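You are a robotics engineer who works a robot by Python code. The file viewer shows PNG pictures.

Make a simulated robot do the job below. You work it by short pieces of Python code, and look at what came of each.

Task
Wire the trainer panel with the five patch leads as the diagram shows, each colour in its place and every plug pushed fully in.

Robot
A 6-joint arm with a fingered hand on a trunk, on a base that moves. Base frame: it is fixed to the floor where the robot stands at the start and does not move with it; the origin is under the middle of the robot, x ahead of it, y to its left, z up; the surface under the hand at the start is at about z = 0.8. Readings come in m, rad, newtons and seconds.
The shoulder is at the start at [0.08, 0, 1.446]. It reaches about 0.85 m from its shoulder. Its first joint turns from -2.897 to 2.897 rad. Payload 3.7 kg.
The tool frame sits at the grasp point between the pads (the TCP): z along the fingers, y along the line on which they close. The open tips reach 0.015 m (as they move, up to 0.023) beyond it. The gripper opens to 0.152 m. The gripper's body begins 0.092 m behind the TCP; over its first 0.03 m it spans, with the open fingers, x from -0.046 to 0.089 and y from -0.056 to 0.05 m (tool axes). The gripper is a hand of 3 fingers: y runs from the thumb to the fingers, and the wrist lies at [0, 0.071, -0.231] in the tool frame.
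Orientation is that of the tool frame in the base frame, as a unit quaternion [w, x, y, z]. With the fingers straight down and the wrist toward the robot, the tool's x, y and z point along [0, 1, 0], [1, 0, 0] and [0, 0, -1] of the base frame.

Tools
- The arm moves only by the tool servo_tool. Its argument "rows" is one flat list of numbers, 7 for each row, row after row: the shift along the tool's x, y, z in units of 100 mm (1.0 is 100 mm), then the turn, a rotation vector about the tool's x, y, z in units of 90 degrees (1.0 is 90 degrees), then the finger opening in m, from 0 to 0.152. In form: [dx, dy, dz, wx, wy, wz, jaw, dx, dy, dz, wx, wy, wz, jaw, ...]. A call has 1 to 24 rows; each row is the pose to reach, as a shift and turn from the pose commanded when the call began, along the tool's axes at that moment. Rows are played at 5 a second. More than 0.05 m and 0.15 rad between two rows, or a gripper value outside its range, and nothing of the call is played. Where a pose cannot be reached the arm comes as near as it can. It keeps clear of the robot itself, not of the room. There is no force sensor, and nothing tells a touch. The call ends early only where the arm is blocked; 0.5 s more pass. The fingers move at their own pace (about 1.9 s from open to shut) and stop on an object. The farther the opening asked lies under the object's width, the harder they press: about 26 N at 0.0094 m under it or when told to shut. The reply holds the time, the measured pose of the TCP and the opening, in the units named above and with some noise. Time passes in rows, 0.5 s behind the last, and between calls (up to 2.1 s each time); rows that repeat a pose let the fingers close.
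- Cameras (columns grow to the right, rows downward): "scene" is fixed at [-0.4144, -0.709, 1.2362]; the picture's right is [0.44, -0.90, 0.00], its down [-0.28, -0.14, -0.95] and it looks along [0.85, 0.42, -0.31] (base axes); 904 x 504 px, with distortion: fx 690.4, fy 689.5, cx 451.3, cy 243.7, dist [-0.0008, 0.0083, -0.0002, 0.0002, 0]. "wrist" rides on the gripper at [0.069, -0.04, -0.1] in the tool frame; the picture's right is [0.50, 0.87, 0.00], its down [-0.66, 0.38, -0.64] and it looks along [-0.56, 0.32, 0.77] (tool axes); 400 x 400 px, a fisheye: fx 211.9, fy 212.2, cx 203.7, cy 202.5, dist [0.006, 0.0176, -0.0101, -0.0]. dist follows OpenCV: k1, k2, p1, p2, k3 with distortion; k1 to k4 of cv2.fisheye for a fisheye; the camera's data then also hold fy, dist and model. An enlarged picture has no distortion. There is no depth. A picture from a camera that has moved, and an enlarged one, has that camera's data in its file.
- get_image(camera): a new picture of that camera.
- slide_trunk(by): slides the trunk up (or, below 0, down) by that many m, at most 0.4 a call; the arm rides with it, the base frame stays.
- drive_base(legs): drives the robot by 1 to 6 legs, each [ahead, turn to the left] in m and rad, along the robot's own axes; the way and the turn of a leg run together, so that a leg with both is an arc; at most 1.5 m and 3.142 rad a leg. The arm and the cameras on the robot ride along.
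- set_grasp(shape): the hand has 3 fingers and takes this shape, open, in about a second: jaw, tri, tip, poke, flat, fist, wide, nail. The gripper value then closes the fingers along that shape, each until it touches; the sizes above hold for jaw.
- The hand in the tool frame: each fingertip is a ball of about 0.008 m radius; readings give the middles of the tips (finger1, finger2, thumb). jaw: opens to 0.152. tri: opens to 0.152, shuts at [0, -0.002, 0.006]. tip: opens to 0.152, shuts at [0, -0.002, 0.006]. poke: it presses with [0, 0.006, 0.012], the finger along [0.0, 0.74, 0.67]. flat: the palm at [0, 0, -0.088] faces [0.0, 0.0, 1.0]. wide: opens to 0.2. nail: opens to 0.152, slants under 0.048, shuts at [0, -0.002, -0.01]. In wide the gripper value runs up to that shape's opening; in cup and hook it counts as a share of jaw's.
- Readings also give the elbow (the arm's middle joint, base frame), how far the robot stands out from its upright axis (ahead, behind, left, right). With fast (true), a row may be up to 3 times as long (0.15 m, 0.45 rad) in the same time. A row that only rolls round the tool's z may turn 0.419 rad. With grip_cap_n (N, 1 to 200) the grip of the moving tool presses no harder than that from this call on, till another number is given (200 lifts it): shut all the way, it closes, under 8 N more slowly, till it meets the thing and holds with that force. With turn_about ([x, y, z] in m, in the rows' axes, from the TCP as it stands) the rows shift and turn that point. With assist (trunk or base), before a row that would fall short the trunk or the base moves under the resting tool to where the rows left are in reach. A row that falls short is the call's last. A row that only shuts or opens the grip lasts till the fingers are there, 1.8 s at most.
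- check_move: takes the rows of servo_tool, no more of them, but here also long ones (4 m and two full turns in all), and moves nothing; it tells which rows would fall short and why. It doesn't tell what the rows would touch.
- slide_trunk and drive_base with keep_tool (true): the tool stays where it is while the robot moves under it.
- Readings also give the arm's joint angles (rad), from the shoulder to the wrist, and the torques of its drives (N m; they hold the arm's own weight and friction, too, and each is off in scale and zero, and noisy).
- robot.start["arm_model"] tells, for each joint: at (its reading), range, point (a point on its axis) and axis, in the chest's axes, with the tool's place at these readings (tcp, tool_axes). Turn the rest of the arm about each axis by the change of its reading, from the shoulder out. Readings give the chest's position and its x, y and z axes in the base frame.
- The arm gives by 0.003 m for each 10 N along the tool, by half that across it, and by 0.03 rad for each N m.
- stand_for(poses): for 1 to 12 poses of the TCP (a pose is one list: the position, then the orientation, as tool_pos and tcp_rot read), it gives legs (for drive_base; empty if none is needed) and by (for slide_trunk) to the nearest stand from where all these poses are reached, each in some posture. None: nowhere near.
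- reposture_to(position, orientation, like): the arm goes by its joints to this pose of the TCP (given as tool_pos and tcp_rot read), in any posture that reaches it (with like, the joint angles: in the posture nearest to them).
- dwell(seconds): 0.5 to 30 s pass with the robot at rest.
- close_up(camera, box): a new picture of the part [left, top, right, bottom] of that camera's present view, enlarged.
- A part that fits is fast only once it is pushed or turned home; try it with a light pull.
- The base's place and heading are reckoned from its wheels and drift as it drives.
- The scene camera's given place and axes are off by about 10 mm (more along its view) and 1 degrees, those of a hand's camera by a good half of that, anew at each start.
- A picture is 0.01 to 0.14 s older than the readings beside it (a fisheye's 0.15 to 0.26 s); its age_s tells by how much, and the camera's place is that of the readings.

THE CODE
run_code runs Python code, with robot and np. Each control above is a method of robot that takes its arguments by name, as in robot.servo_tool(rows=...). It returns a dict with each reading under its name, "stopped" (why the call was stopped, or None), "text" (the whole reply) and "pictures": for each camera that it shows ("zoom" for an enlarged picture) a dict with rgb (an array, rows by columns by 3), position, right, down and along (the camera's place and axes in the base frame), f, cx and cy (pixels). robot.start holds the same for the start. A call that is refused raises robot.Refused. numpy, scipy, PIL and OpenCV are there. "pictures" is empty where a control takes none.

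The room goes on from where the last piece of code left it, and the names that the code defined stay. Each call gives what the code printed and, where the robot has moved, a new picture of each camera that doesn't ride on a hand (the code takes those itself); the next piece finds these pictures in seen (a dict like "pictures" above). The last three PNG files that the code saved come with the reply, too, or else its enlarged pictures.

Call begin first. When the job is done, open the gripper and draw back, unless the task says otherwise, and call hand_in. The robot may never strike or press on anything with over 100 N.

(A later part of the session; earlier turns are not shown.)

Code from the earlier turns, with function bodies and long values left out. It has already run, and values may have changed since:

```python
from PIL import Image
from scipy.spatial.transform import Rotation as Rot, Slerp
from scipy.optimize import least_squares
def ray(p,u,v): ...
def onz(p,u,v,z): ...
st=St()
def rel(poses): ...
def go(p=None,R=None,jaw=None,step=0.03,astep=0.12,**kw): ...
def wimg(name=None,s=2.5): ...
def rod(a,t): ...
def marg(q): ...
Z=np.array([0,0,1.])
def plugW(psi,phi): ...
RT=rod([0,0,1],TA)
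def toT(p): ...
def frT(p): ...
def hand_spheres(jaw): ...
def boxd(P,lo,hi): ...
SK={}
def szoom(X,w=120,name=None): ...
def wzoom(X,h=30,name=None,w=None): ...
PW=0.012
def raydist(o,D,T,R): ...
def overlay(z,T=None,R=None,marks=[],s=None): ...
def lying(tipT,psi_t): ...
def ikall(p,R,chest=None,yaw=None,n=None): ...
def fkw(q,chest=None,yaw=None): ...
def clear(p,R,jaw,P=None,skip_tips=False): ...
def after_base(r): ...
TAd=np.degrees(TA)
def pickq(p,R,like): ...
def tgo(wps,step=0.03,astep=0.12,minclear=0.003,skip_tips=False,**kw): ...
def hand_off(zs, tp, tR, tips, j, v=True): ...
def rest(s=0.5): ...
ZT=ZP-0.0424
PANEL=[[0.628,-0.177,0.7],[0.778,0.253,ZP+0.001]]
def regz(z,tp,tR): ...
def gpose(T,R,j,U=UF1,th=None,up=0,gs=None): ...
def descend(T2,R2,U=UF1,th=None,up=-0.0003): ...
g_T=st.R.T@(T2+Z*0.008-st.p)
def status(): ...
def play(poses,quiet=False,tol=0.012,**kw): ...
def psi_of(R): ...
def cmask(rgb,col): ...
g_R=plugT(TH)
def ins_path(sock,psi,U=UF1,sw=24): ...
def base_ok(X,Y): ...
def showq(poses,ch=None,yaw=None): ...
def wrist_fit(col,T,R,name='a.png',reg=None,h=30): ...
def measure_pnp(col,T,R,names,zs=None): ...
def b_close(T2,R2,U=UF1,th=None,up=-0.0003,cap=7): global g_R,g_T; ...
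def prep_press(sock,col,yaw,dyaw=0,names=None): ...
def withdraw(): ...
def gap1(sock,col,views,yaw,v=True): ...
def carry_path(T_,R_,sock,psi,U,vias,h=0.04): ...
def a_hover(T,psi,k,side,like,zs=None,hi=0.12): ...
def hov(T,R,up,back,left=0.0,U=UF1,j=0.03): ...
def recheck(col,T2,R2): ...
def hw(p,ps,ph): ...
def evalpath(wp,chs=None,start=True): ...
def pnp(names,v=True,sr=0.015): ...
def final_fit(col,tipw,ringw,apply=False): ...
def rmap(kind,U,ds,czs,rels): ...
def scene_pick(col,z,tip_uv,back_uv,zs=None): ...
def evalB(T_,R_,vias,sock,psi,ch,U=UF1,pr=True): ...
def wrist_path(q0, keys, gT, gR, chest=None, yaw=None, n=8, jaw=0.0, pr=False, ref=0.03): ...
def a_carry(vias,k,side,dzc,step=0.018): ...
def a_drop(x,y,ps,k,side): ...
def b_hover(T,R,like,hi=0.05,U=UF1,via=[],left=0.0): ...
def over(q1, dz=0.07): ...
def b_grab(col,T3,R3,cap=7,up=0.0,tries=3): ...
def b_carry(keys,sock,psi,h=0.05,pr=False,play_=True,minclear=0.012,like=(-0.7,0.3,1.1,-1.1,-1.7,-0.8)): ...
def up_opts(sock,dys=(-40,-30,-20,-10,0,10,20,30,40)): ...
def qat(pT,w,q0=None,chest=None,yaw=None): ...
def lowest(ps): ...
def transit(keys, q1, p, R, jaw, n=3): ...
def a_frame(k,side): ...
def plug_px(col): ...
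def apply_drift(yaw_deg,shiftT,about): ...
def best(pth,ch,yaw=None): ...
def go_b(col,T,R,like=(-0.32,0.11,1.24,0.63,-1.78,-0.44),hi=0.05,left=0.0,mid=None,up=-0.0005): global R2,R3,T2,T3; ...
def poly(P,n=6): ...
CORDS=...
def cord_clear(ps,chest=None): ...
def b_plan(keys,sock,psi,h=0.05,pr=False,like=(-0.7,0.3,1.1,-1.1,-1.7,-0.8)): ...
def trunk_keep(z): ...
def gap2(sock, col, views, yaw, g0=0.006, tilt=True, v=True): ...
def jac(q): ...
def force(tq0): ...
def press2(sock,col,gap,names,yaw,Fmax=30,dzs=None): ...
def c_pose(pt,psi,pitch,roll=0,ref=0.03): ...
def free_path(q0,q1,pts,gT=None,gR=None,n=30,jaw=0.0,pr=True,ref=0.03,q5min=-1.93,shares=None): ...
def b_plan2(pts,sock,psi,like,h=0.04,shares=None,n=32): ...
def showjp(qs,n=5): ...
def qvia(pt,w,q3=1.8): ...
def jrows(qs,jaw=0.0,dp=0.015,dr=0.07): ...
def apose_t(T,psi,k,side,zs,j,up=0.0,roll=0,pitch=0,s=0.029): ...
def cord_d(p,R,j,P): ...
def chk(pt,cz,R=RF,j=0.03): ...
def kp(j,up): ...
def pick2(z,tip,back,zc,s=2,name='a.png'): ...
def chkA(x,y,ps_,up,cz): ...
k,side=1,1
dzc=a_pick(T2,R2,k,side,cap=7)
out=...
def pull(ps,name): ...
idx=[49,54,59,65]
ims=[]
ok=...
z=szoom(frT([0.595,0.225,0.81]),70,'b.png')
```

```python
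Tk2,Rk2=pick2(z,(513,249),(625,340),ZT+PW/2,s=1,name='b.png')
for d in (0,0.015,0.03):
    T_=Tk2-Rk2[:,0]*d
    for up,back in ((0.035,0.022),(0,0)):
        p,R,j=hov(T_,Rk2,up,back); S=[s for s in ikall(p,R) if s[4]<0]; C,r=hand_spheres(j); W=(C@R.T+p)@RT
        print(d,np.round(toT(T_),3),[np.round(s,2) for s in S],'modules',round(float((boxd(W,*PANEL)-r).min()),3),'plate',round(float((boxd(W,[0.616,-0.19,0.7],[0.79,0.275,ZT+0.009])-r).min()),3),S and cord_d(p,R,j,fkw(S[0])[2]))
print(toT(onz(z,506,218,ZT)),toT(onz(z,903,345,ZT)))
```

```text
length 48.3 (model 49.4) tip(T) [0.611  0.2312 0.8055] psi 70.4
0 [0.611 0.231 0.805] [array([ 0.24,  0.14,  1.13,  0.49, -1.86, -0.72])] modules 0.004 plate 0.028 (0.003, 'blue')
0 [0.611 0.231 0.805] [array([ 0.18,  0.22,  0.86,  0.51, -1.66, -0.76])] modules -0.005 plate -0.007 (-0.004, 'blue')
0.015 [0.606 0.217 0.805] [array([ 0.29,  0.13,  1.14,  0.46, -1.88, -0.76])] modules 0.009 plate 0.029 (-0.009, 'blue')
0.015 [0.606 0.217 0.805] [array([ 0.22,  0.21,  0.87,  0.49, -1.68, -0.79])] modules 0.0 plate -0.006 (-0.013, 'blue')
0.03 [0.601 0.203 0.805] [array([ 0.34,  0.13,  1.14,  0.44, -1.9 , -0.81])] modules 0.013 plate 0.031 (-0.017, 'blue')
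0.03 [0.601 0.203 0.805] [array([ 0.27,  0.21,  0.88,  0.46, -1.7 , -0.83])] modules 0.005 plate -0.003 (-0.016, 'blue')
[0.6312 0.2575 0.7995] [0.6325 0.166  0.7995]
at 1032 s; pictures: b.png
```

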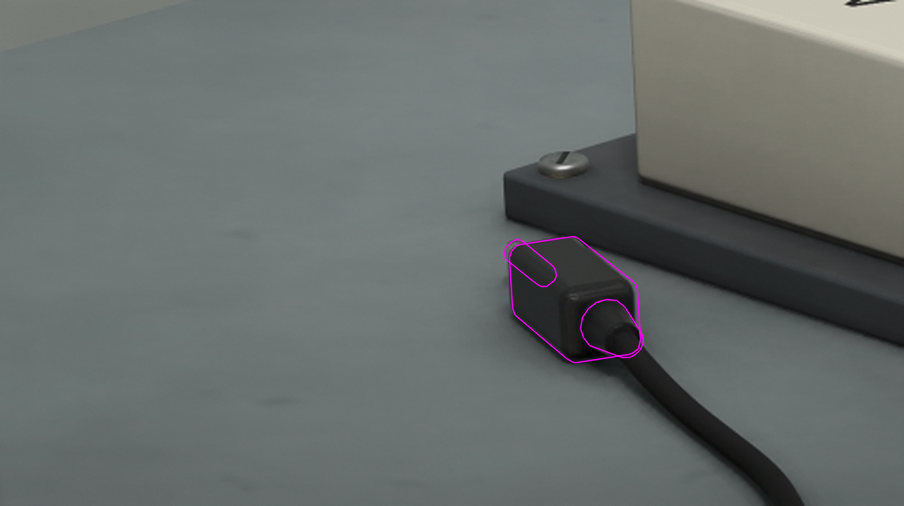

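```python
ok=a_drop(0.505,-0.195,-90,k,side); zw=regz(wzoom(frT([0.505,-0.17,0.805]),50),st.p,st.R); Image.fromarray(overlay(zw)).save('a.png'); z=szoom(frT([0.505,-0.17,0.81]),80,'b.png'); wimg('c.png',2)
```

```text
hand off right/up mm [ 0.8624 -1.2913] n 85 rms 0.30
dz 1.2
trace: err 0.0001 marg 0.63 dq 0.03 clear (0.0352, 'table', 8) qend [ 0.66  0.1   1.27 -0.72 -1.32 -1.55]
t 1034.0 pos(T) [ 0.5008 -0.1641  0.8172] err mm [ 0.2909  1.9077 -0.481 ] w 0.0166 q [ 0.65  0.1   1.27 -0.72 -1.32 -1.55]
t 1037.2 pos(T) [ 0.5001 -0.1627  0.857 ] err mm [-0.0198  3.4055 -0.681 ] w 0.0593 q [ 0.65  0.06  1.47 -0.7  -1.45 -1.66]
at 1038 s; pictures: scene, a.png, b.png, c.png
```

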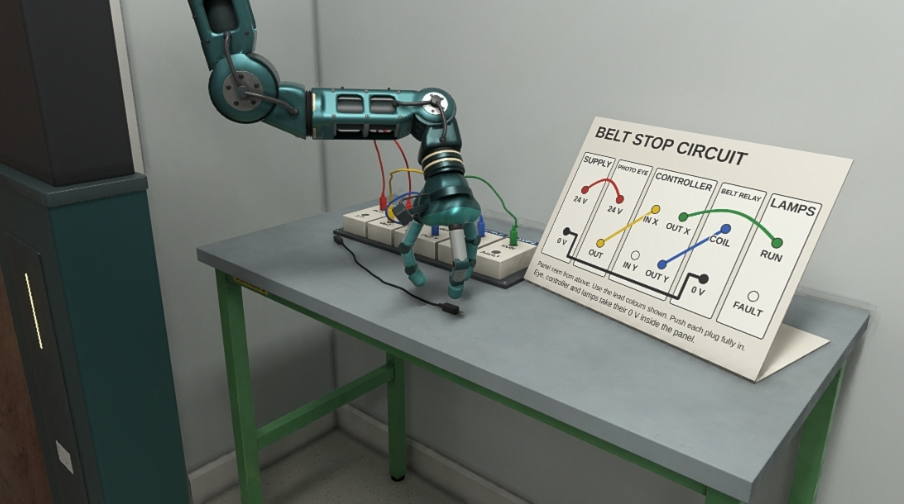

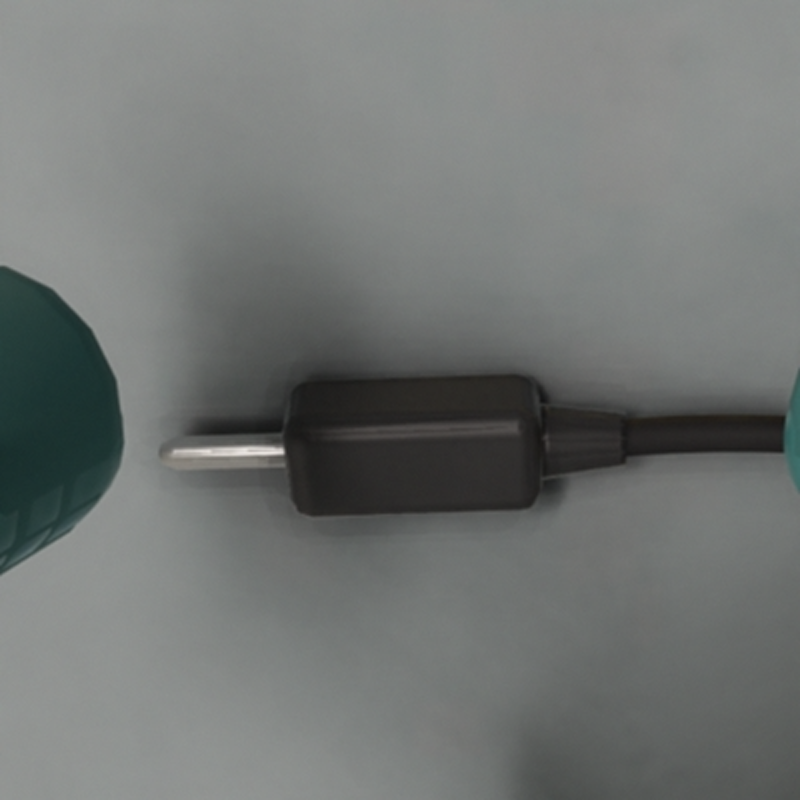

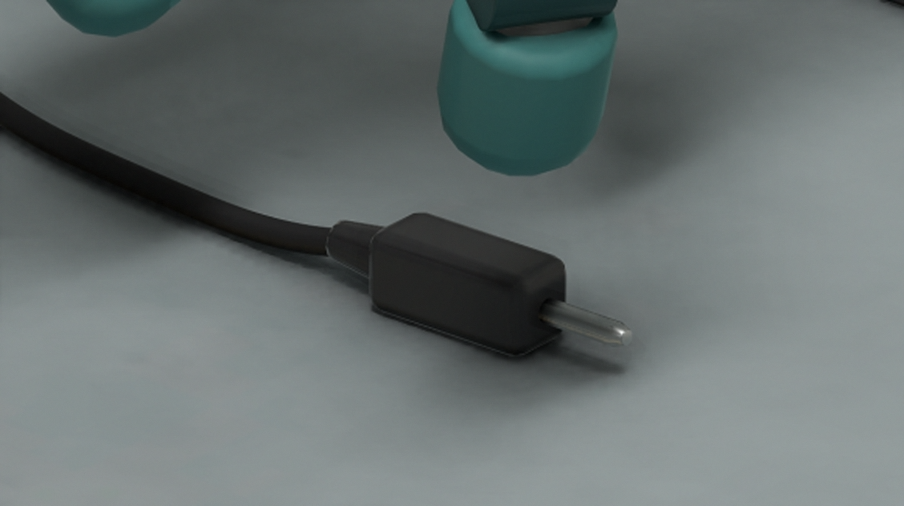

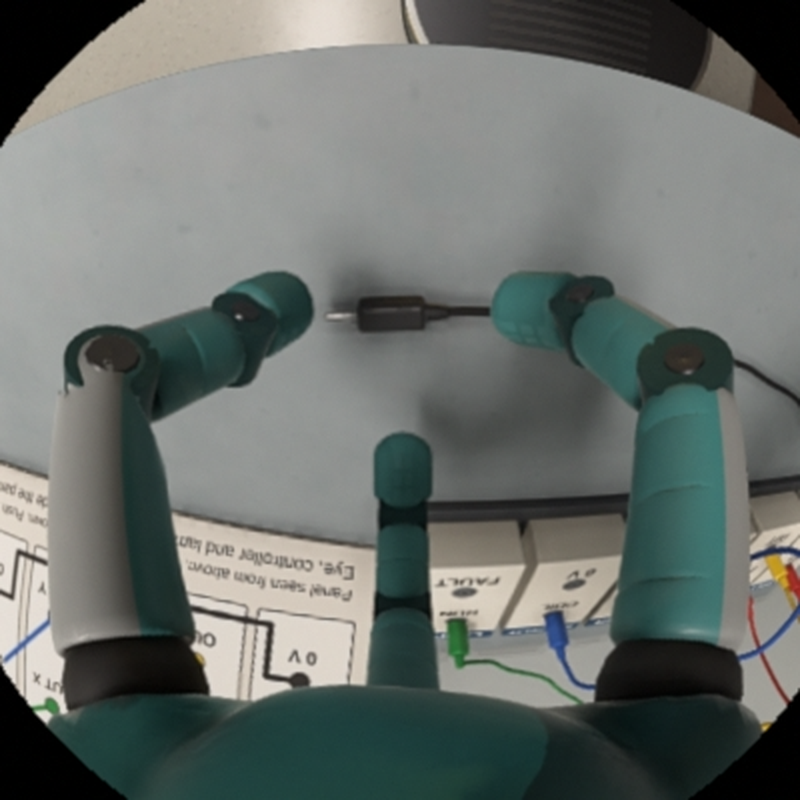

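```python
Tg,Rg=pick2(z,(629,336),(329,240),ZT+PW/2,s=1,name='b.png'); Tw,Rw=pick2(zw,(160,455),(626,437),ZT+PW/2+0.0007)
p,R,j=gpose(Tg,Rg,0.012); gT0=R.T@(Tg-p); gR0=R.T@Rg; print(gT0,g_T)
def cord_all(p,R,j,P):
    C,r=hand_spheres(j); W=C@R.T+p; ex=np.array([P[2]+(P[4]-P[2])*t for t in (0,0.17,0.33,0.5,.66,0.83)]); W=np.vstack([W,ex]); r=np.r_[r,0.075,0.065,0.06,0.055,0.055,0.055]; o={}
    for k_,c in CORDS.items():
        D=np.linalg.norm(W[:,None]-c[None],axis=2)-r[:,None]
        if D.min()<0.03: o[k_]=(round(float(D.min()),3),int(D.min(1).argmin()))
    return o
for cz in (1.47,1.40):
  ch=st.chest.copy(); ch[2]=cz
  for psi in (-70,-85,-100,-115,-130,-145,-160,180):
    Rv=plugW(psi+TAd,90); Rh=Rv@gR0.T; p=SK['B0']-Z*0.008-Rh@gT0
    for s in ikall(p,Rh,ch):
        P=fkw(s,ch)[2]; print(cz,psi,np.round(s,2),round(float(marg(s)),2),clear(p,Rh,0.012,P,True),cord_all(p,Rh,0.012,P))
```

```text
length 50.4 (model 49.4) tip(T) [ 0.509  -0.1961  0.8055] psi -85.5
length 50.1 (model 49.4) tip(T) [ 0.5076 -0.1978  0.8062] psi -87.3
[0.0084 0.0048 0.0335] [0.0065 0.0043 0.0331]
1.47 -115 [ 0.83  0.38  0.77  1.27 -1.19  1.88] 0.74 (0.0141, 'panel', 2) {'blue': (0.02, 8)}
1.47 -130 [ 0.82  0.17  1.08  1.27 -0.98  2.08] 0.92 (0.0141, 'panel', 2) {'blue': (0.013, 8)}
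1.47 -145 [ 0.77  0.02  1.28 -1.9   0.71 -0.88] 0.25 (0.0141, 'panel', 2) {'blue': (0.006, 9)}
1.47 -145 [ 0.77  0.02  1.28  1.24 -0.71  2.27] 0.74 (0.0141, 'panel', 2) {'blue': (0.006, 9)}
1.47 -160 [ 0.65 -0.1   1.41 -2.07  0.37 -0.57] 0.59 (0.0148, 'panel', 2) {'blue': (-0.002, 9)}
1.47 -160 [ 0.65 -0.1   1.41  1.07 -0.37  2.58] 0.43 (0.0148, 'panel', 2) {'blue': (-0.002, 9)}
1.47 180 [ 0.38 -0.17  1.48  2.17  0.29  1.68] 0.67 (0.0158, 'panel', 2) {'blue': (-0.0, 9)}
1.47 180 [ 0.38 -0.17  1.48 -0.97 -0.29 -1.46] 0.98 (0.0158, 'panel', 2) {'blue': (-0.0, 9)}
1.4 -85 [ 0.76  0.76  0.33  1.11 -1.55  1.68] 0.3 (0.0076, 'diagram', 19) {'blue': (0.008, 14)}
1.4 -100 [ 0.8   0.45  0.93  1.16 -1.49  2.03] 0.52 (0.0099, 'diagram', 19) {'blue': (0.016, 13)}
1.4 -115 [ 0.83  0.27  1.23  1.16 -1.31  2.23] 0.69 (0.0141, 'panel', 2) {'blue': (0.02, 8)}
1.4 -130 [ 0.82  0.11  1.45  1.1  -1.1   2.41] 0.59 (0.0141, 'panel', 2) {'blue': (0.013, 8)}
1.4 -145 [ 0.77 -0.04  1.62 -2.16  0.83 -0.51] 0.13 (0.0141, 'panel', 2) {'blue': (0.006, 9)}
1.4 -145 [ 0.77 -0.04  1.62  0.98 -0.83  2.63] 0.37 (0.0141, 'panel', 2) {'blue': (0.006, 9)}
1.4 -160 [ 0.65 -0.15  1.74 -2.49  0.55 -0.1 ] 0.37 (0.0148, 'panel', 2) {'blue': (-0.002, 9)}
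1.4 180 [ 0.38 -0.22  1.8   2.62  0.5   1.2 ] 0.24 (0.0158, 'panel', 2) {'blue': (-0.0, 9)}
1.4 180 [ 0.38 -0.22  1.8  -0.52 -0.5  -1.94] 0.77 (0.0158, 'panel', 2) {'blue': (-0.0, 9)}
at 1038 s; pictures: b.png, a.png
```

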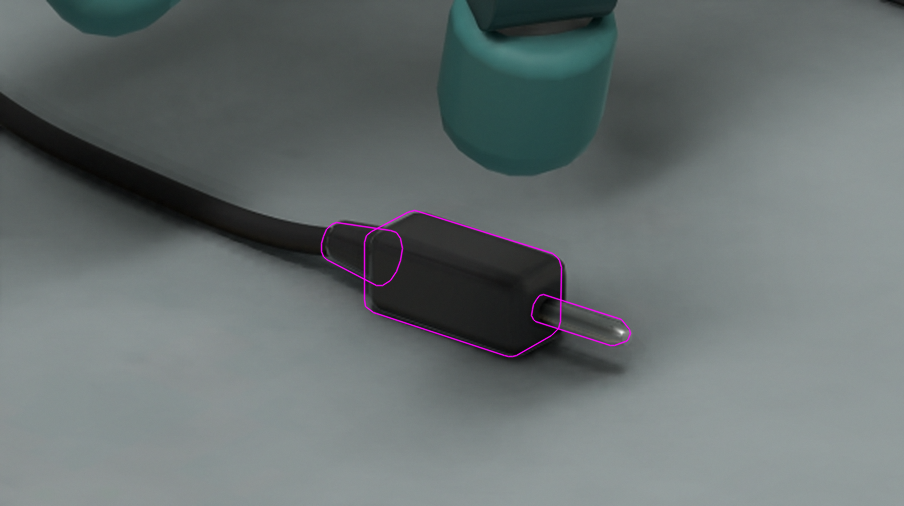

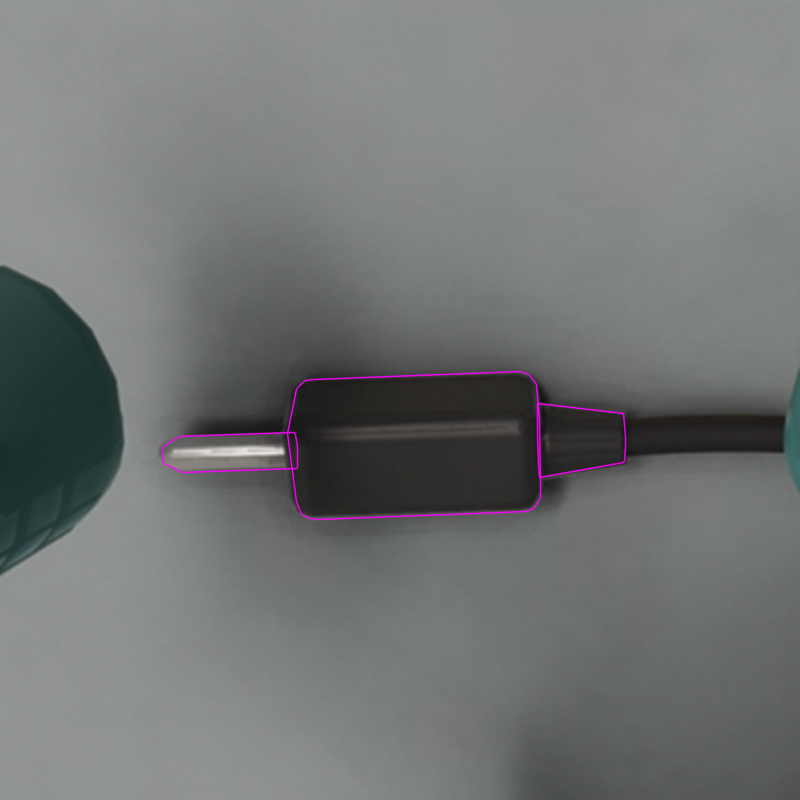

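```python
Tg,Rg=lying((0.5085,-0.196),-87); trunk_keep(1.42); go(st.p+Z*0.02,jaw=0.03,quiet=True)
p,Rh,j=hov(Tg,Rg,0.04,0.022); q1=pickq(p,Rh,(0.5,-0.3,1.8,0,-0.7,1.8)); print(q1,[np.round(s,2) for s in ikall(*hov(Tg,Rg,0,0)[:2])])
ps=transit([((0.50,-0.16,0.895),0.5)],q1,p,Rh,0.03)
if ps: cord_clear(ps+[hov(Tg,Rg,0,0)]); print(robot.check_move(rows=rel(ps[::2][-22:]+[ps[-1],hov(Tg,Rg,0,0)]))['text'])
```

```text
base(T) [0.2118 0.0955 0.    ] yaw_t -0.7 chest z 1.4223 tcp(T) [ 0.5001 -0.163   0.8574] stopped None
[ 0.4861 -0.3615  1.8402 -0.0818 -0.7221  1.826 ] [array([ 0.59, -0.29,  1.63,  0.03, -0.58,  1.66])]
trace: err 0.0002 marg 0.38 dq 0.13 clear (0.0398, 'table', 13) qend [ 0.49 -0.36  1.84 -0.08 -0.72  1.83]
rows 39 lowest points [[0.49, -0.14, 0.86], [0.5, -0.14, 0.86], [0.48, -0.17, 0.87], [0.49, -0.17, 0.87], [0.45, -0.03, 0.86], [0.48, -0.14, 0.85], [0.5, -0.13, 0.84], [0.51, -0.13, 0.84], [0.53, -0.12, 0.84], [0.52, -0.14, 0.84]]
   red (0.212, 'row', 29, 'sphere', 19, [0.72, 0.13, 0.88])
   blue (0.031, 'row', 26, 'sphere', 19, [0.57, 0.02, 0.89])
   green (0.134, 'row', 39, 'sphere', 19, [0.72, -0.13, 0.88])
   yellow (0.139, 'row', 32, 'sphere', 19, [0.71, 0.03, 0.96])
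would fall short: row 10, 11, 12, 13, 14, 15, 16, 17, 18, 19, 20, 21, 22 (row 10: the arm would meet the robot's body; short by 0.001 m and 0.105 rad; another posture of the arm reaches the last pose; with assist the robot looks for a place from which the rows are in reach)
fingertips at the last pose, as now bent (base frame): [[0.437, -0.317, 0.836], [0.421, -0.29, 0.808], [0.462, -0.299, 0.808]]
at 1040 s; pictures: scene
```

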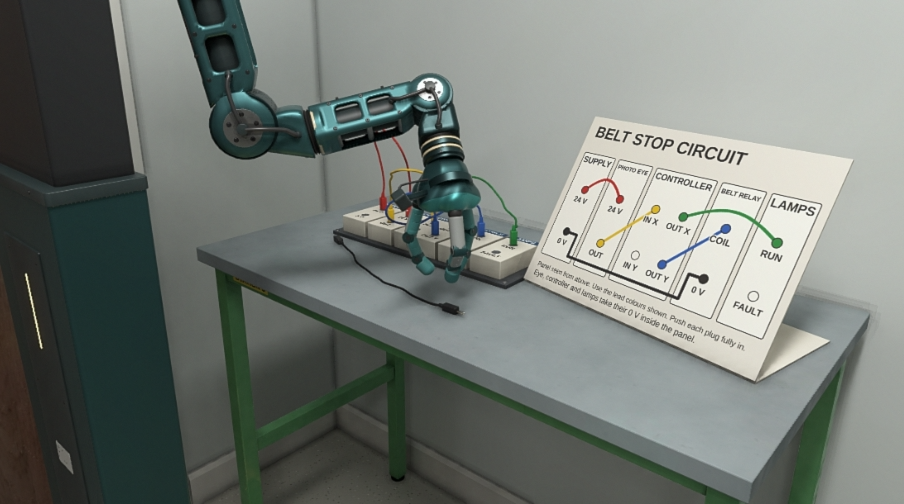

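```python
after_base(robot.drive_base(legs=[[-0.05,0]],keep_tool=True)); st.jaw=0.03
p,Rh,j=hov(Tg,Rg,0.04,0.022); q1=pickq(p,Rh,(0.5,-0.3,1.8,0,-0.7,1.8)); print(q1,[np.round(s,2) for s in ikall(*hov(Tg,Rg,0,0)[:2])])
ps=transit([((0.505,-0.17,0.895),0.5)],q1,p,Rh,0.03)
if ps: cord_clear(ps+[hov(Tg,Rg,0,0)]); print(robot.check_move(rows=rel(ps[::2][-22:]+[ps[-1],hov(Tg,Rg,0,0)]))['text'])
for cz in (1.42,1.38,1.34):
  ch=st.chest.copy(); ch[2]=cz
  for psi in (-100,-110,-120):
    Rv=plugW(psi+TAd,90); Rh_=Rv@gR0.T; p_=SK['B0']-Z*0.008-Rh_@gT0; print(cz,psi,[np.round(s,2) for s in ikall(p_,Rh_,ch)])
```

```text
base(T) [0.1558 0.0953 0.    ] yaw_t -0.8 chest z 1.4215 tcp(T) [ 0.5015 -0.1637  0.8763] stopped None
[ 0.3704 -0.2359  1.7502 -0.1905 -0.7731  1.9856] [array([ 0.46, -0.18,  1.54, -0.12, -0.61,  1.89])]
trace: err 0.0002 marg 0.35 dq 0.13 clear (0.0394, 'table', 13) qend [ 0.37 -0.24  1.75 -0.19 -0.77  1.99]
rows 40 lowest points [[0.49, -0.15, 0.86], [0.5, -0.15, 0.86], [0.49, -0.18, 0.86], [0.43, -0.05, 0.86], [0.48, -0.03, 0.85], [0.5, -0.14, 0.84], [0.52, -0.13, 0.84], [0.52, -0.14, 0.84]]
   red (0.213, 'row', 30, 'sphere', 19, [0.72, 0.13, 0.88])
   blue (0.032, 'row', 28, 'sphere', 19, [0.58, 0.01, 0.89])
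   green (0.134, 'row', 40, 'sphere', 19, [0.72, -0.13, 0.88])
   yellow (0.139, 'row', 33, 'sphere', 19, [0.71, 0.03, 0.96])
would fall short: row 18, 19, 20, 21, 22 (row 18: joint 6 at its end (1 is at the shoulder); short by 0.002 m and 1.204 rad; another posture of the arm reaches the last pose; with assist the robot looks for a place from which the rows are in reach)
fingertips at the last pose, as now bent (base frame): [[0.436, -0.318, 0.838], [0.42, -0.293, 0.811], [0.459, -0.302, 0.811]]
1.42 -100 []
1.42 -110 [array([ 0.74,  0.5 ,  0.78,  1.22, -1.23,  2.01])]
1.42 -120 [array([ 0.74,  0.35,  1.03,  1.2 , -1.1 ,  2.18])]
1.38 -100 [array([ 0.73,  0.58,  0.78,  1.18, -1.41,  2.04])]
1.38 -110 [array([ 0.74,  0.44,  1.04,  1.16, -1.3 ,  2.21])]
1.38 -120 [array([ 0.74,  0.31,  1.24,  1.12, -1.17,  2.36])]
1.34 -100 [array([ 0.73,  0.54,  1.02,  1.15, -1.48,  2.22])]
1.34 -110 [array([ 0.74,  0.41,  1.23,  1.13, -1.37,  2.37])]
1.34 -120 [array([ 0.74,  0.3 ,  1.41,  1.07, -1.25,  2.51])]
at 1042 s; pictures: scene
```

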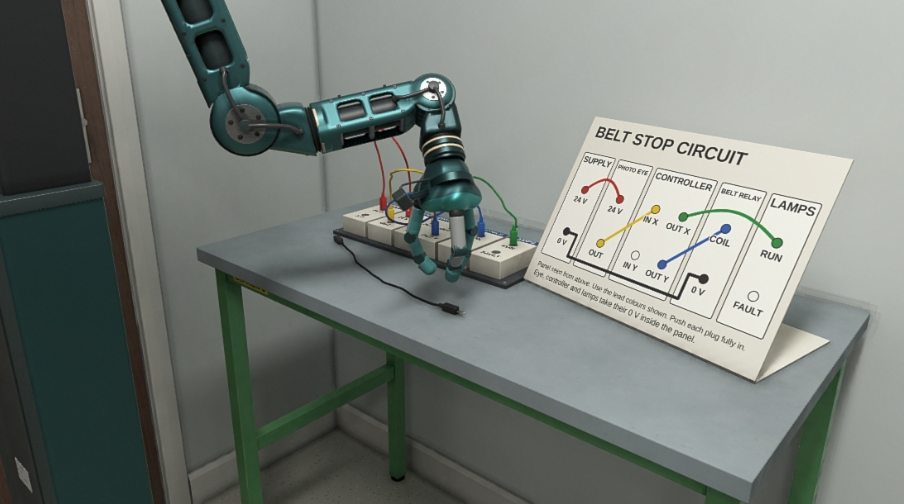

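```python
ok=play(ps[:20]); t_=robot.check_move(rows=rel(ps[20:]+[hov(Tg,Rg,0,0)]))['text']; print(t_)
if ok and t_.startswith('every') and play(ps[20:]) and tgo([hov(Tg,Rg,0.022,0.025)],step=0.015):
    rest(); status(); zh=szoom((st.p+Tg)/2,110); off,d=hand_off([zh],st.p,st.R,st.tips,st.r['width']); print(toT(off)*1000)
    Image.fromarray(overlay(zh,Tg,Rg,marks=[st.p+off+st.R@t for t in st.tips])).save('b.png')
    zw=regz(wzoom(Tg-Rg[:,0]*0.025,50),st.p,st.R); Image.fromarray(overlay(zw,Tg-off,Rg)).save('a.png')
```

```text
t 1046.2 pos(T) [ 0.5049 -0.1692  0.8942] err mm [-1.1547 -0.4349  0.8662] w 0.0296 q [ 0.52 -0.28  1.84 -0.42 -1.19  0.24]
every row is in reach
fingertips at the last pose, as now bent (base frame): [[0.436, -0.318, 0.838], [0.42, -0.293, 0.811], [0.459, -0.302, 0.81]]
t 1050.3 pos(T) [ 0.5055 -0.1448  0.864 ] err mm [-0.3875 -0.2514  2.0485] w 0.0296 q [ 0.38 -0.23  1.75 -0.18 -0.78  1.97]
trace: err 0.0000 marg 0.86 dq 0.05 clear (0.0237, 'table', 6) qend [ 0.36 -0.22  1.67 -0.22 -0.7   2.02]
t 1051.1 pos(T) [ 0.5049 -0.1421  0.8451] err mm [-0.8509 -0.48    1.1485] w 0.0296 q [ 0.37 -0.23  1.67 -0.21 -0.71  2.01]
   meas-cmd [-1.0509 -0.4815  1.3485] tips [ 19.8  11.1   5.6 -20.3  11.7   6.   -0.1 -23.1   6.6] tq [0.45, 4.41, 0.16, 3.76, -0.38, 0.56, -0.15]
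hand off right/up mm [ 1.4665 -0.0827] n 108 rms 0.32
[ 0.9672 -1.1027 -0.0765]
at 1052 s; pictures: scene, b.png, a.png
```

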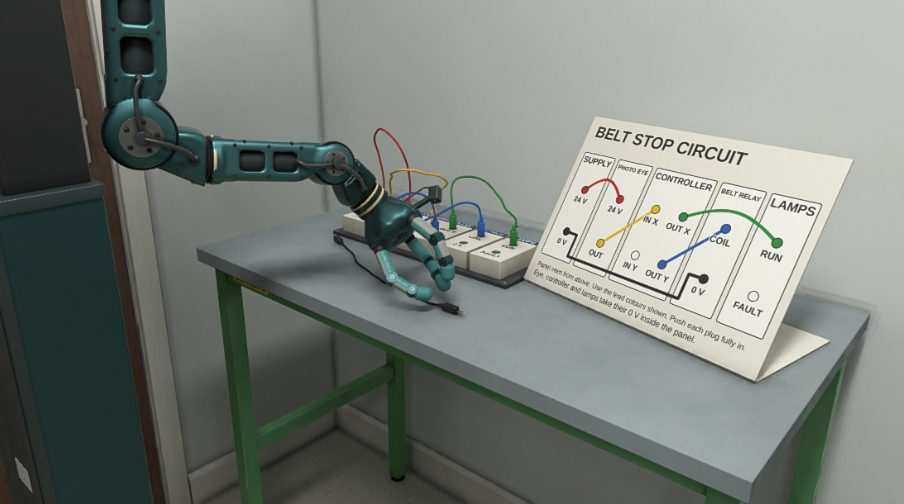

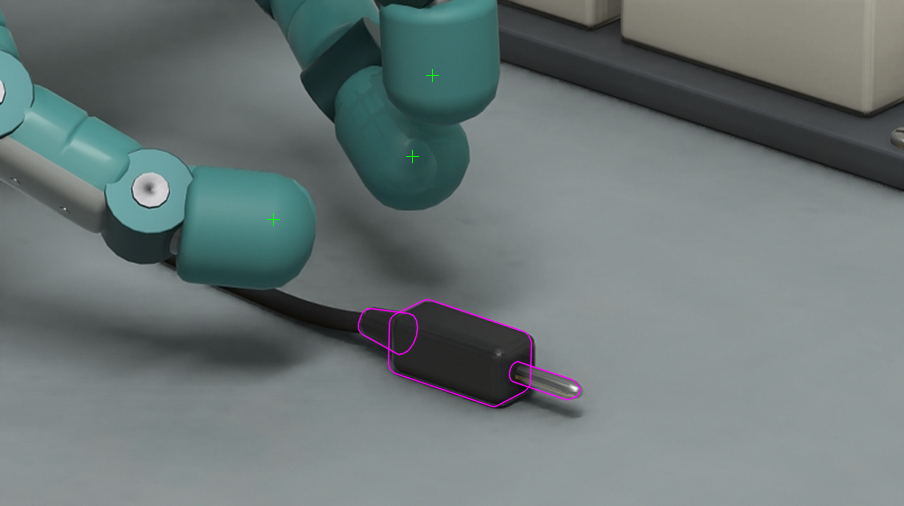

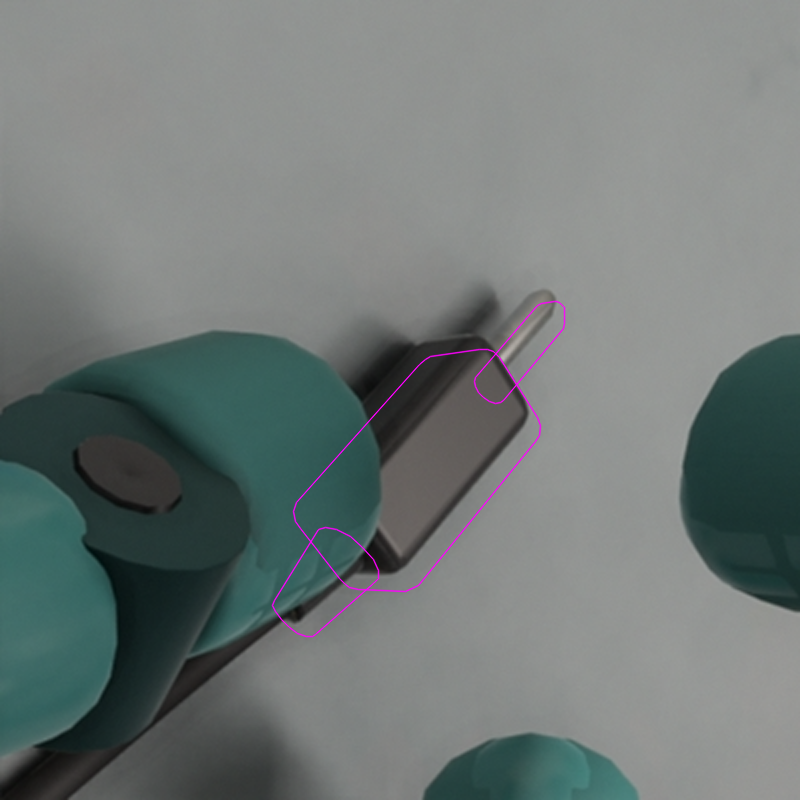

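```python
def fit_man(V,T,R,table=True,prior=(0.005,0.1),v=True,zfree=False):
    # V: list of (view, scale, (du,dv), outline points, tip point or None)
    T0,R0=T.copy(),R.copy()
    def pose(x):
        if table: Rn=rod(Z,x[2])@R0; c=T0-R0[:,0]*0.028+np.r_[x[:2],x[3] if zfree else 0]
        else: Rn=R0@Rot.from_rotvec(x[3:]).as_matrix(); c=T0-R0[:,0]*0.028+x[:3]
        return c+Rn[:,0]*0.028,Rn
    rays=[]
    for z,s,o_,P,tip in V:
        u=lambda p:((p[0]+o_[0]+0.5)/s-0.5,(p[1]+o_[1]+0.5)/s-0.5)
        rays.append((np.array(z['position']),np.array([ray(z,*u(p))[1] for p in P]),None if tip is None else ray(z,*u(tip))[1]))
    n=(4 if zfree else 3) if table else 6
    sc=np.array(([prior[0]]*2+[prior[1]]+[prior[0]])[:n] if table else [prior[0]]*3+[prior[1]]*3)
    def f(x):
        T,R=pose(x); res=[]
        for o,D,dt in rays:
            if len(D): res.append(raydist(o,D,T,R)[0])
            if dt is not None: res.append(1.5*np.cross(T-o,dt))
        return np.concatenate(res+[x/sc*0.0002])
    s=least_squares(f,np.zeros(n),x_scale=sc,loss='soft_l1',f_scale=0.0003); T,R=pose(s.x)
    if v: print('res mm',np.round(s.fun[:-n]*1000,2),'tip(T)',toT(T),'psi %.1f'%psi_of(R),'a',toT(R[:,0]))
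    return T,R
T0_=Tg-off; T0_[2]=0.805
T2,R2=fit_man([(zw,2,(0,0),[(445,338),(478,335),(505,372),(527,412),(465,493),(430,536),(400,571),(370,572)],(545,297))],T0_,Rg); Image.fromarray(overlay(zw,T2,R2)).save('c.png')
if descend(T2,R2,up=-0.0002):
    rest(); status(); zw=regz(wzoom(T2-R2[:,0]*0.028,45),st.p,st.R); Image.fromarray(overlay(zw,T2,R2)).save('a.png'); szoom(T2-R2[:,0]*0.04,100,'b.png')
```

```text
res mm [-0.1   0.04  0.1   0.05 -0.08  0.07  0.1  -0.25  0.18 -0.1  -0.04] tip(T) [ 0.5092 -0.1947  0.805 ] psi -88.1 a [ 0.0331 -0.9995  0.    ]
trace: err 0.0001 marg 0.92 dq 0.03 clear (0.0131, 'table', 8) qend [ 0.44 -0.16  1.52 -0.17 -0.61  1.95]
t 1053.4 pos(T) [ 0.5076 -0.1658  0.8225] err mm [-0.9468 -1.1593  2.0319] w 0.0252 q [ 0.45 -0.17  1.53 -0.16 -0.62  1.93]
   meas-cmd [-1.049  -0.86    1.9319] tips [ 18.6   9.6   6.1 -18.4  10.    5.6   0.9 -21.2   5.7] tq [-0.06, 4.65, -0.09, 4.15, -0.32, 0.65, -0.22]
at 1054 s; pictures: scene, c.png, a.png, b.png
```

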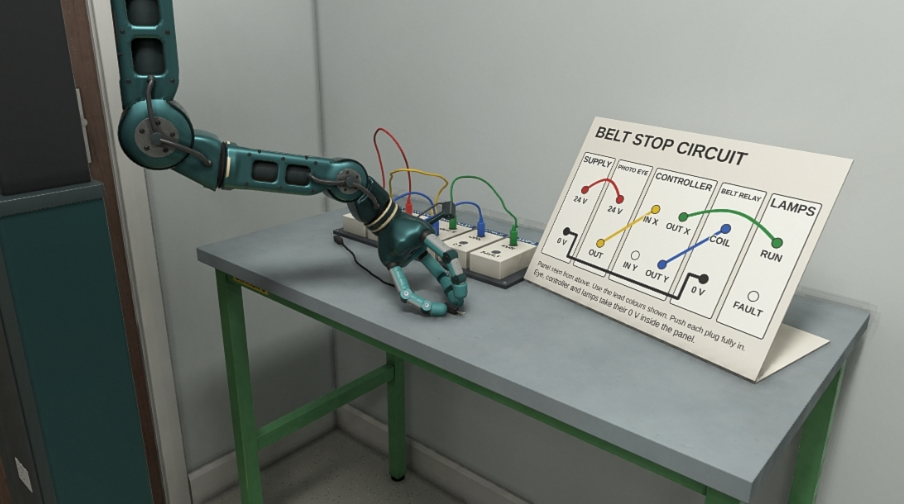

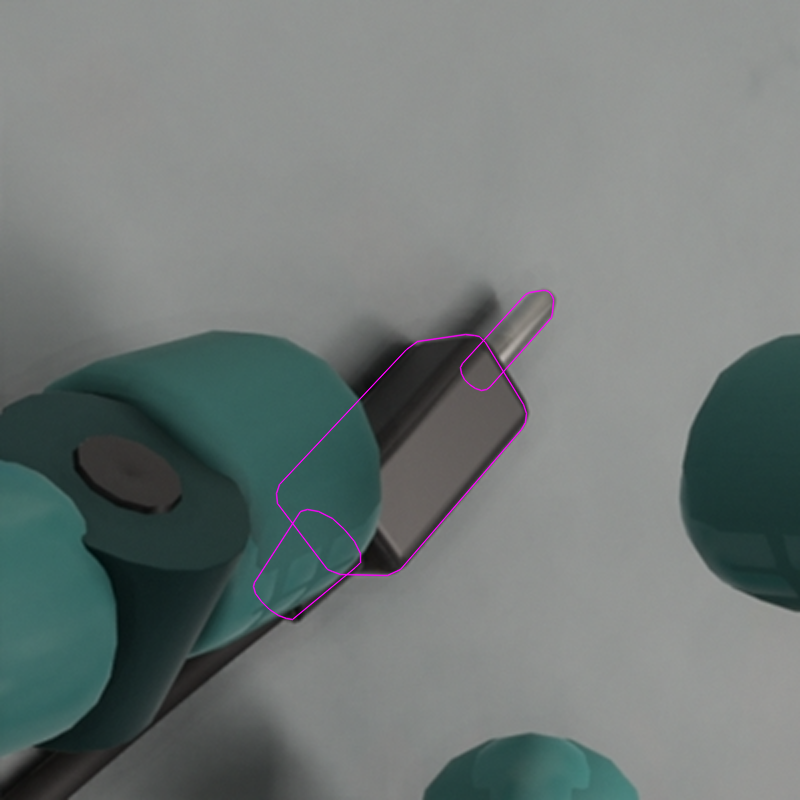

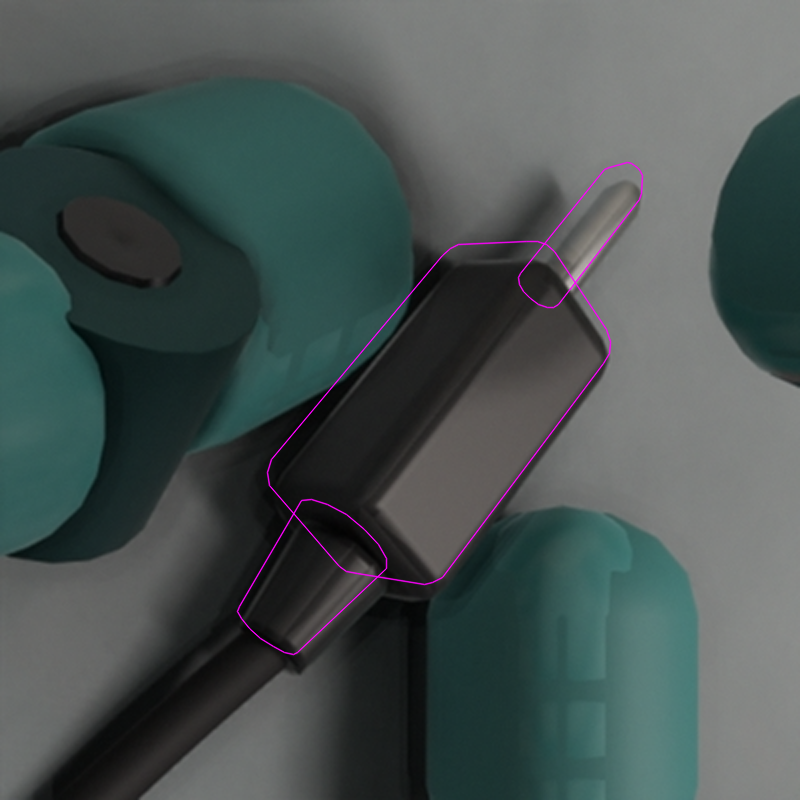

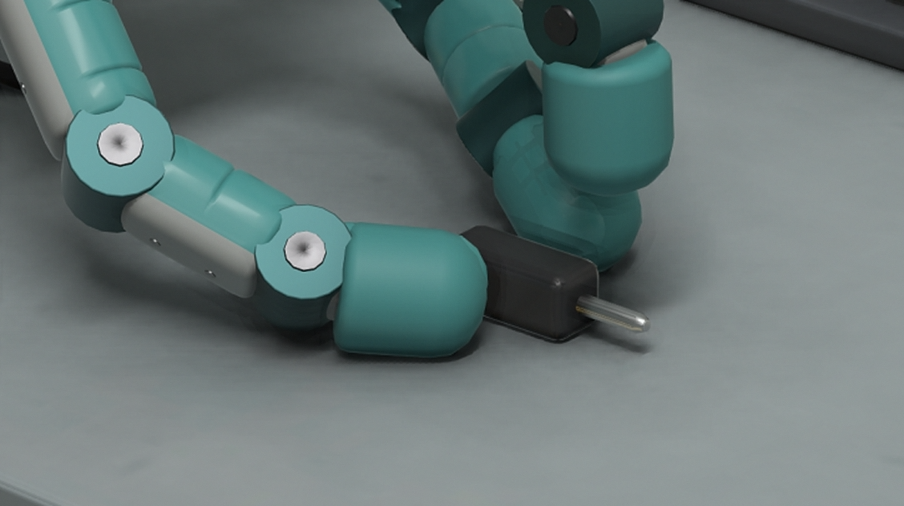

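```python
T3,R3=fit_man([(zw,2,(0,0),[(455,262),(500,260),(540,261),(578,305),(606,358),(540,448),(490,520),(425,598),(392,597),(305,668),(350,622)],(630,189))],T2,R2); Image.fromarray(overlay(zw,T3,R3)).save('c.png')
ok=b_close(T3,R3,up=-0.0002,cap=7); print(ok)
if ok:
    go(st.p+Z*0.008,step=0.004,quiet=True); go(st.p+Z*0.008,step=0.008,quiet=True); rest(); status()
zw=regz(wzoom(st.p+st.R@(g_T-g_R[:,0]*0.03),45),st.p,st.R); Image.fromarray(overlay(zw,st.p+st.R@g_T,st.R@g_R)).save('a.png'); zs=szoom(st.p-Z*0.008,80); Image.fromarray(overlay(zs,st.p+st.R@g_T,st.R@g_R)).save('b.png')
```

```text
res mm [-0.06 -0.07 -0.06  0.18 -0.12 -0.6  -0.33 -0.32 -0.12  0.43  0.26  0.06  0.07 -0.09] tip(T) [ 0.5083 -0.1936  0.805 ] psi -88.3 a [ 0.0305 -0.9995  0.    ]
tips [ 11.1   6.    4.9 -13.5   6.3   5.9  -0.8 -14.3   5.3]
t 1056.8 pos(T) [ 0.505  -0.1615  0.8189] err mm [-2.2971  0.3345  1.0915] w 0.0139 q [ 0.44 -0.17  1.52 -0.18 -0.61  1.96]
tips [  9.4   5.7   4.5 -11.8   6.9   6.   -0.8 -14.3   5.3]
  r3 11.0 tips [  9.4   5.7   4.5 -11.8   6.9   6.   -0.8 -14.3   5.3]
  r3 11.0 tips [  9.4   5.7   4.5 -11.8   6.9   6.   -0.8 -14.3   5.3]
  r3 11.0 tips [  9.4   5.7   4.5 -11.8   6.9   6.   -0.8 -14.3   5.3]
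  r3 11.0 tips [  9.4   5.7   4.5 -11.8   6.9   6.   -0.8 -14.3   5.3]
side distance 0.023894141541390433
False
at 1059 s; pictures: scene, c.png, a.png, b.png
```

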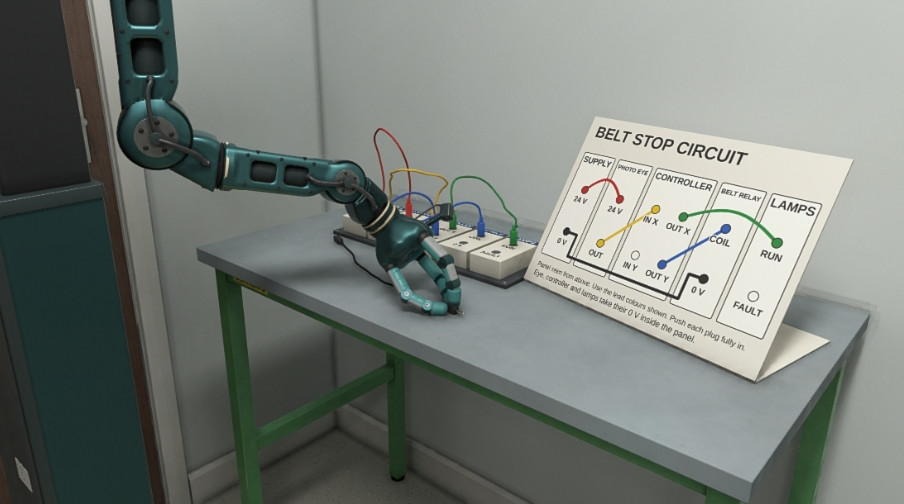

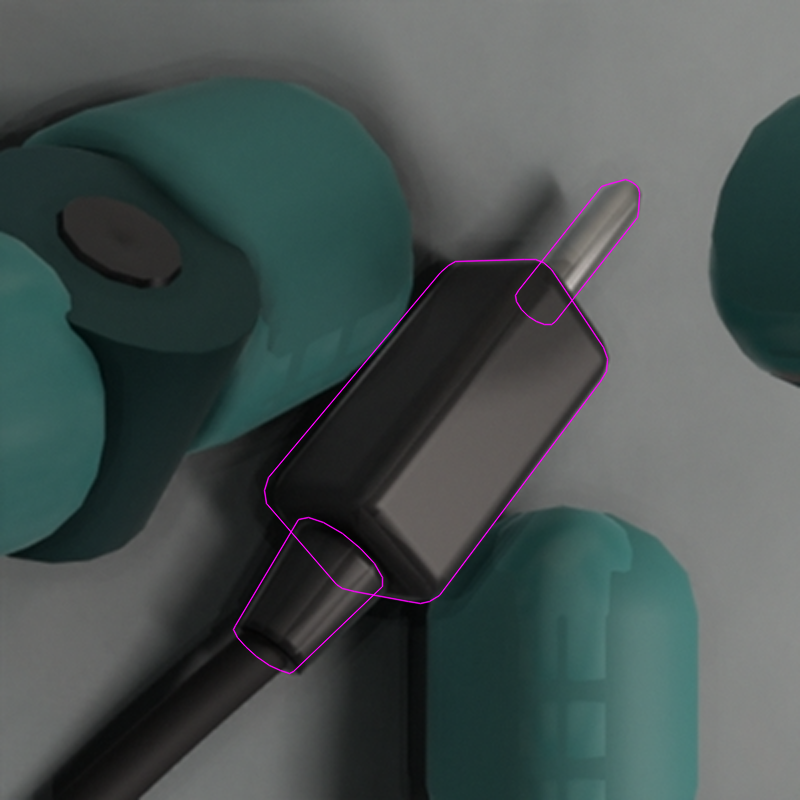

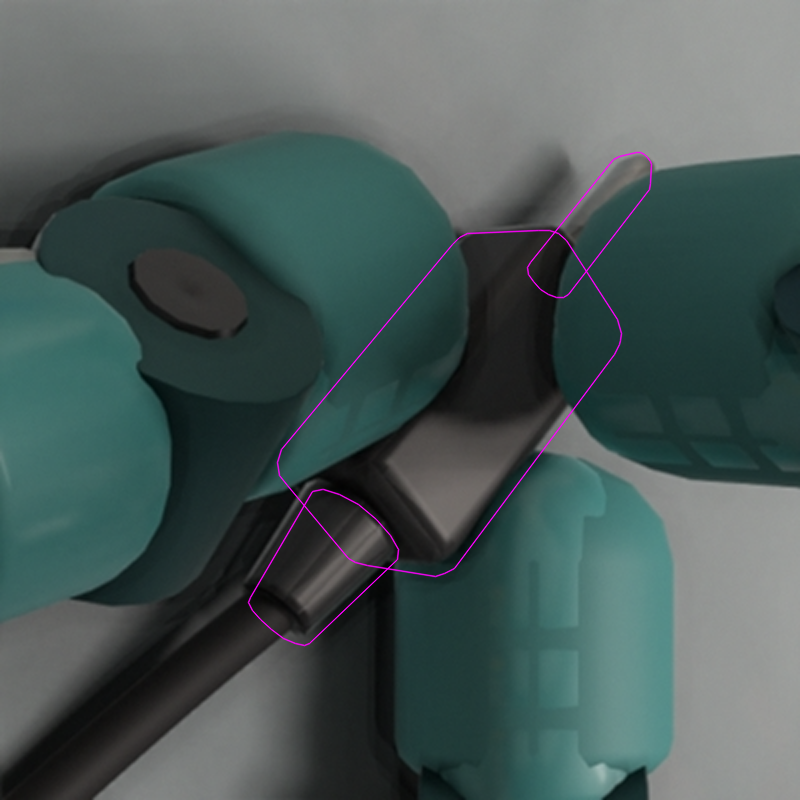

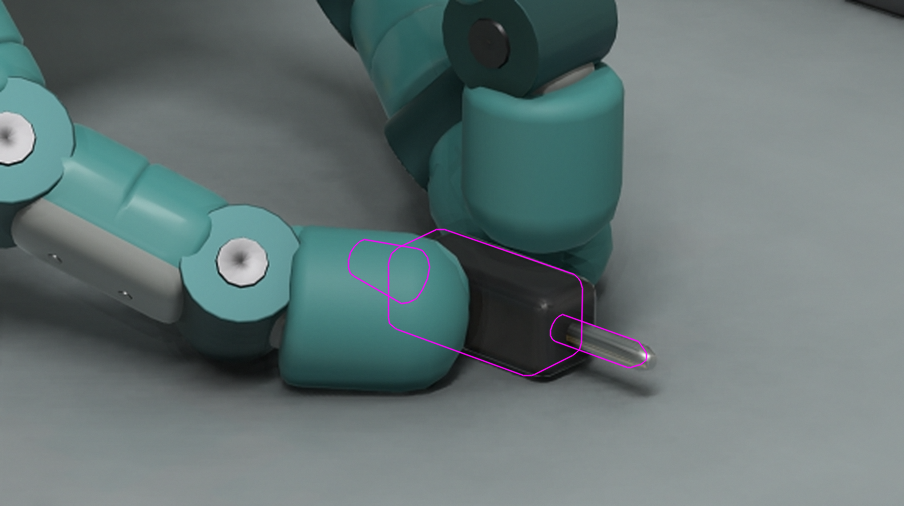

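```python
play([gpose(T3,R3,j,up=0.0001) for j in (0.018,0.022,0.026,0.026)],quiet=True); rest(); status()
zw=regz(wzoom(T3-R3[:,0]*0.028,45),st.p,st.R); Image.fromarray(overlay(zw,T3,R3)).save('a.png'); zs=szoom(st.p-Z*0.008,80); Image.fromarray(overlay(zs,T3,R3)).save('b.png')
```

```text
   meas-cmd [-0.7918  0.2608  0.4319] tips [ 18.5  10.6   6.5 -17.8  10.8   6.6   0.  -21.4   6.1] tq [0.39, 4.56, 0.26, 3.48, -0.05, 0.49, -0.03]
at 1061 s; pictures: scene, a.png, b.png
```

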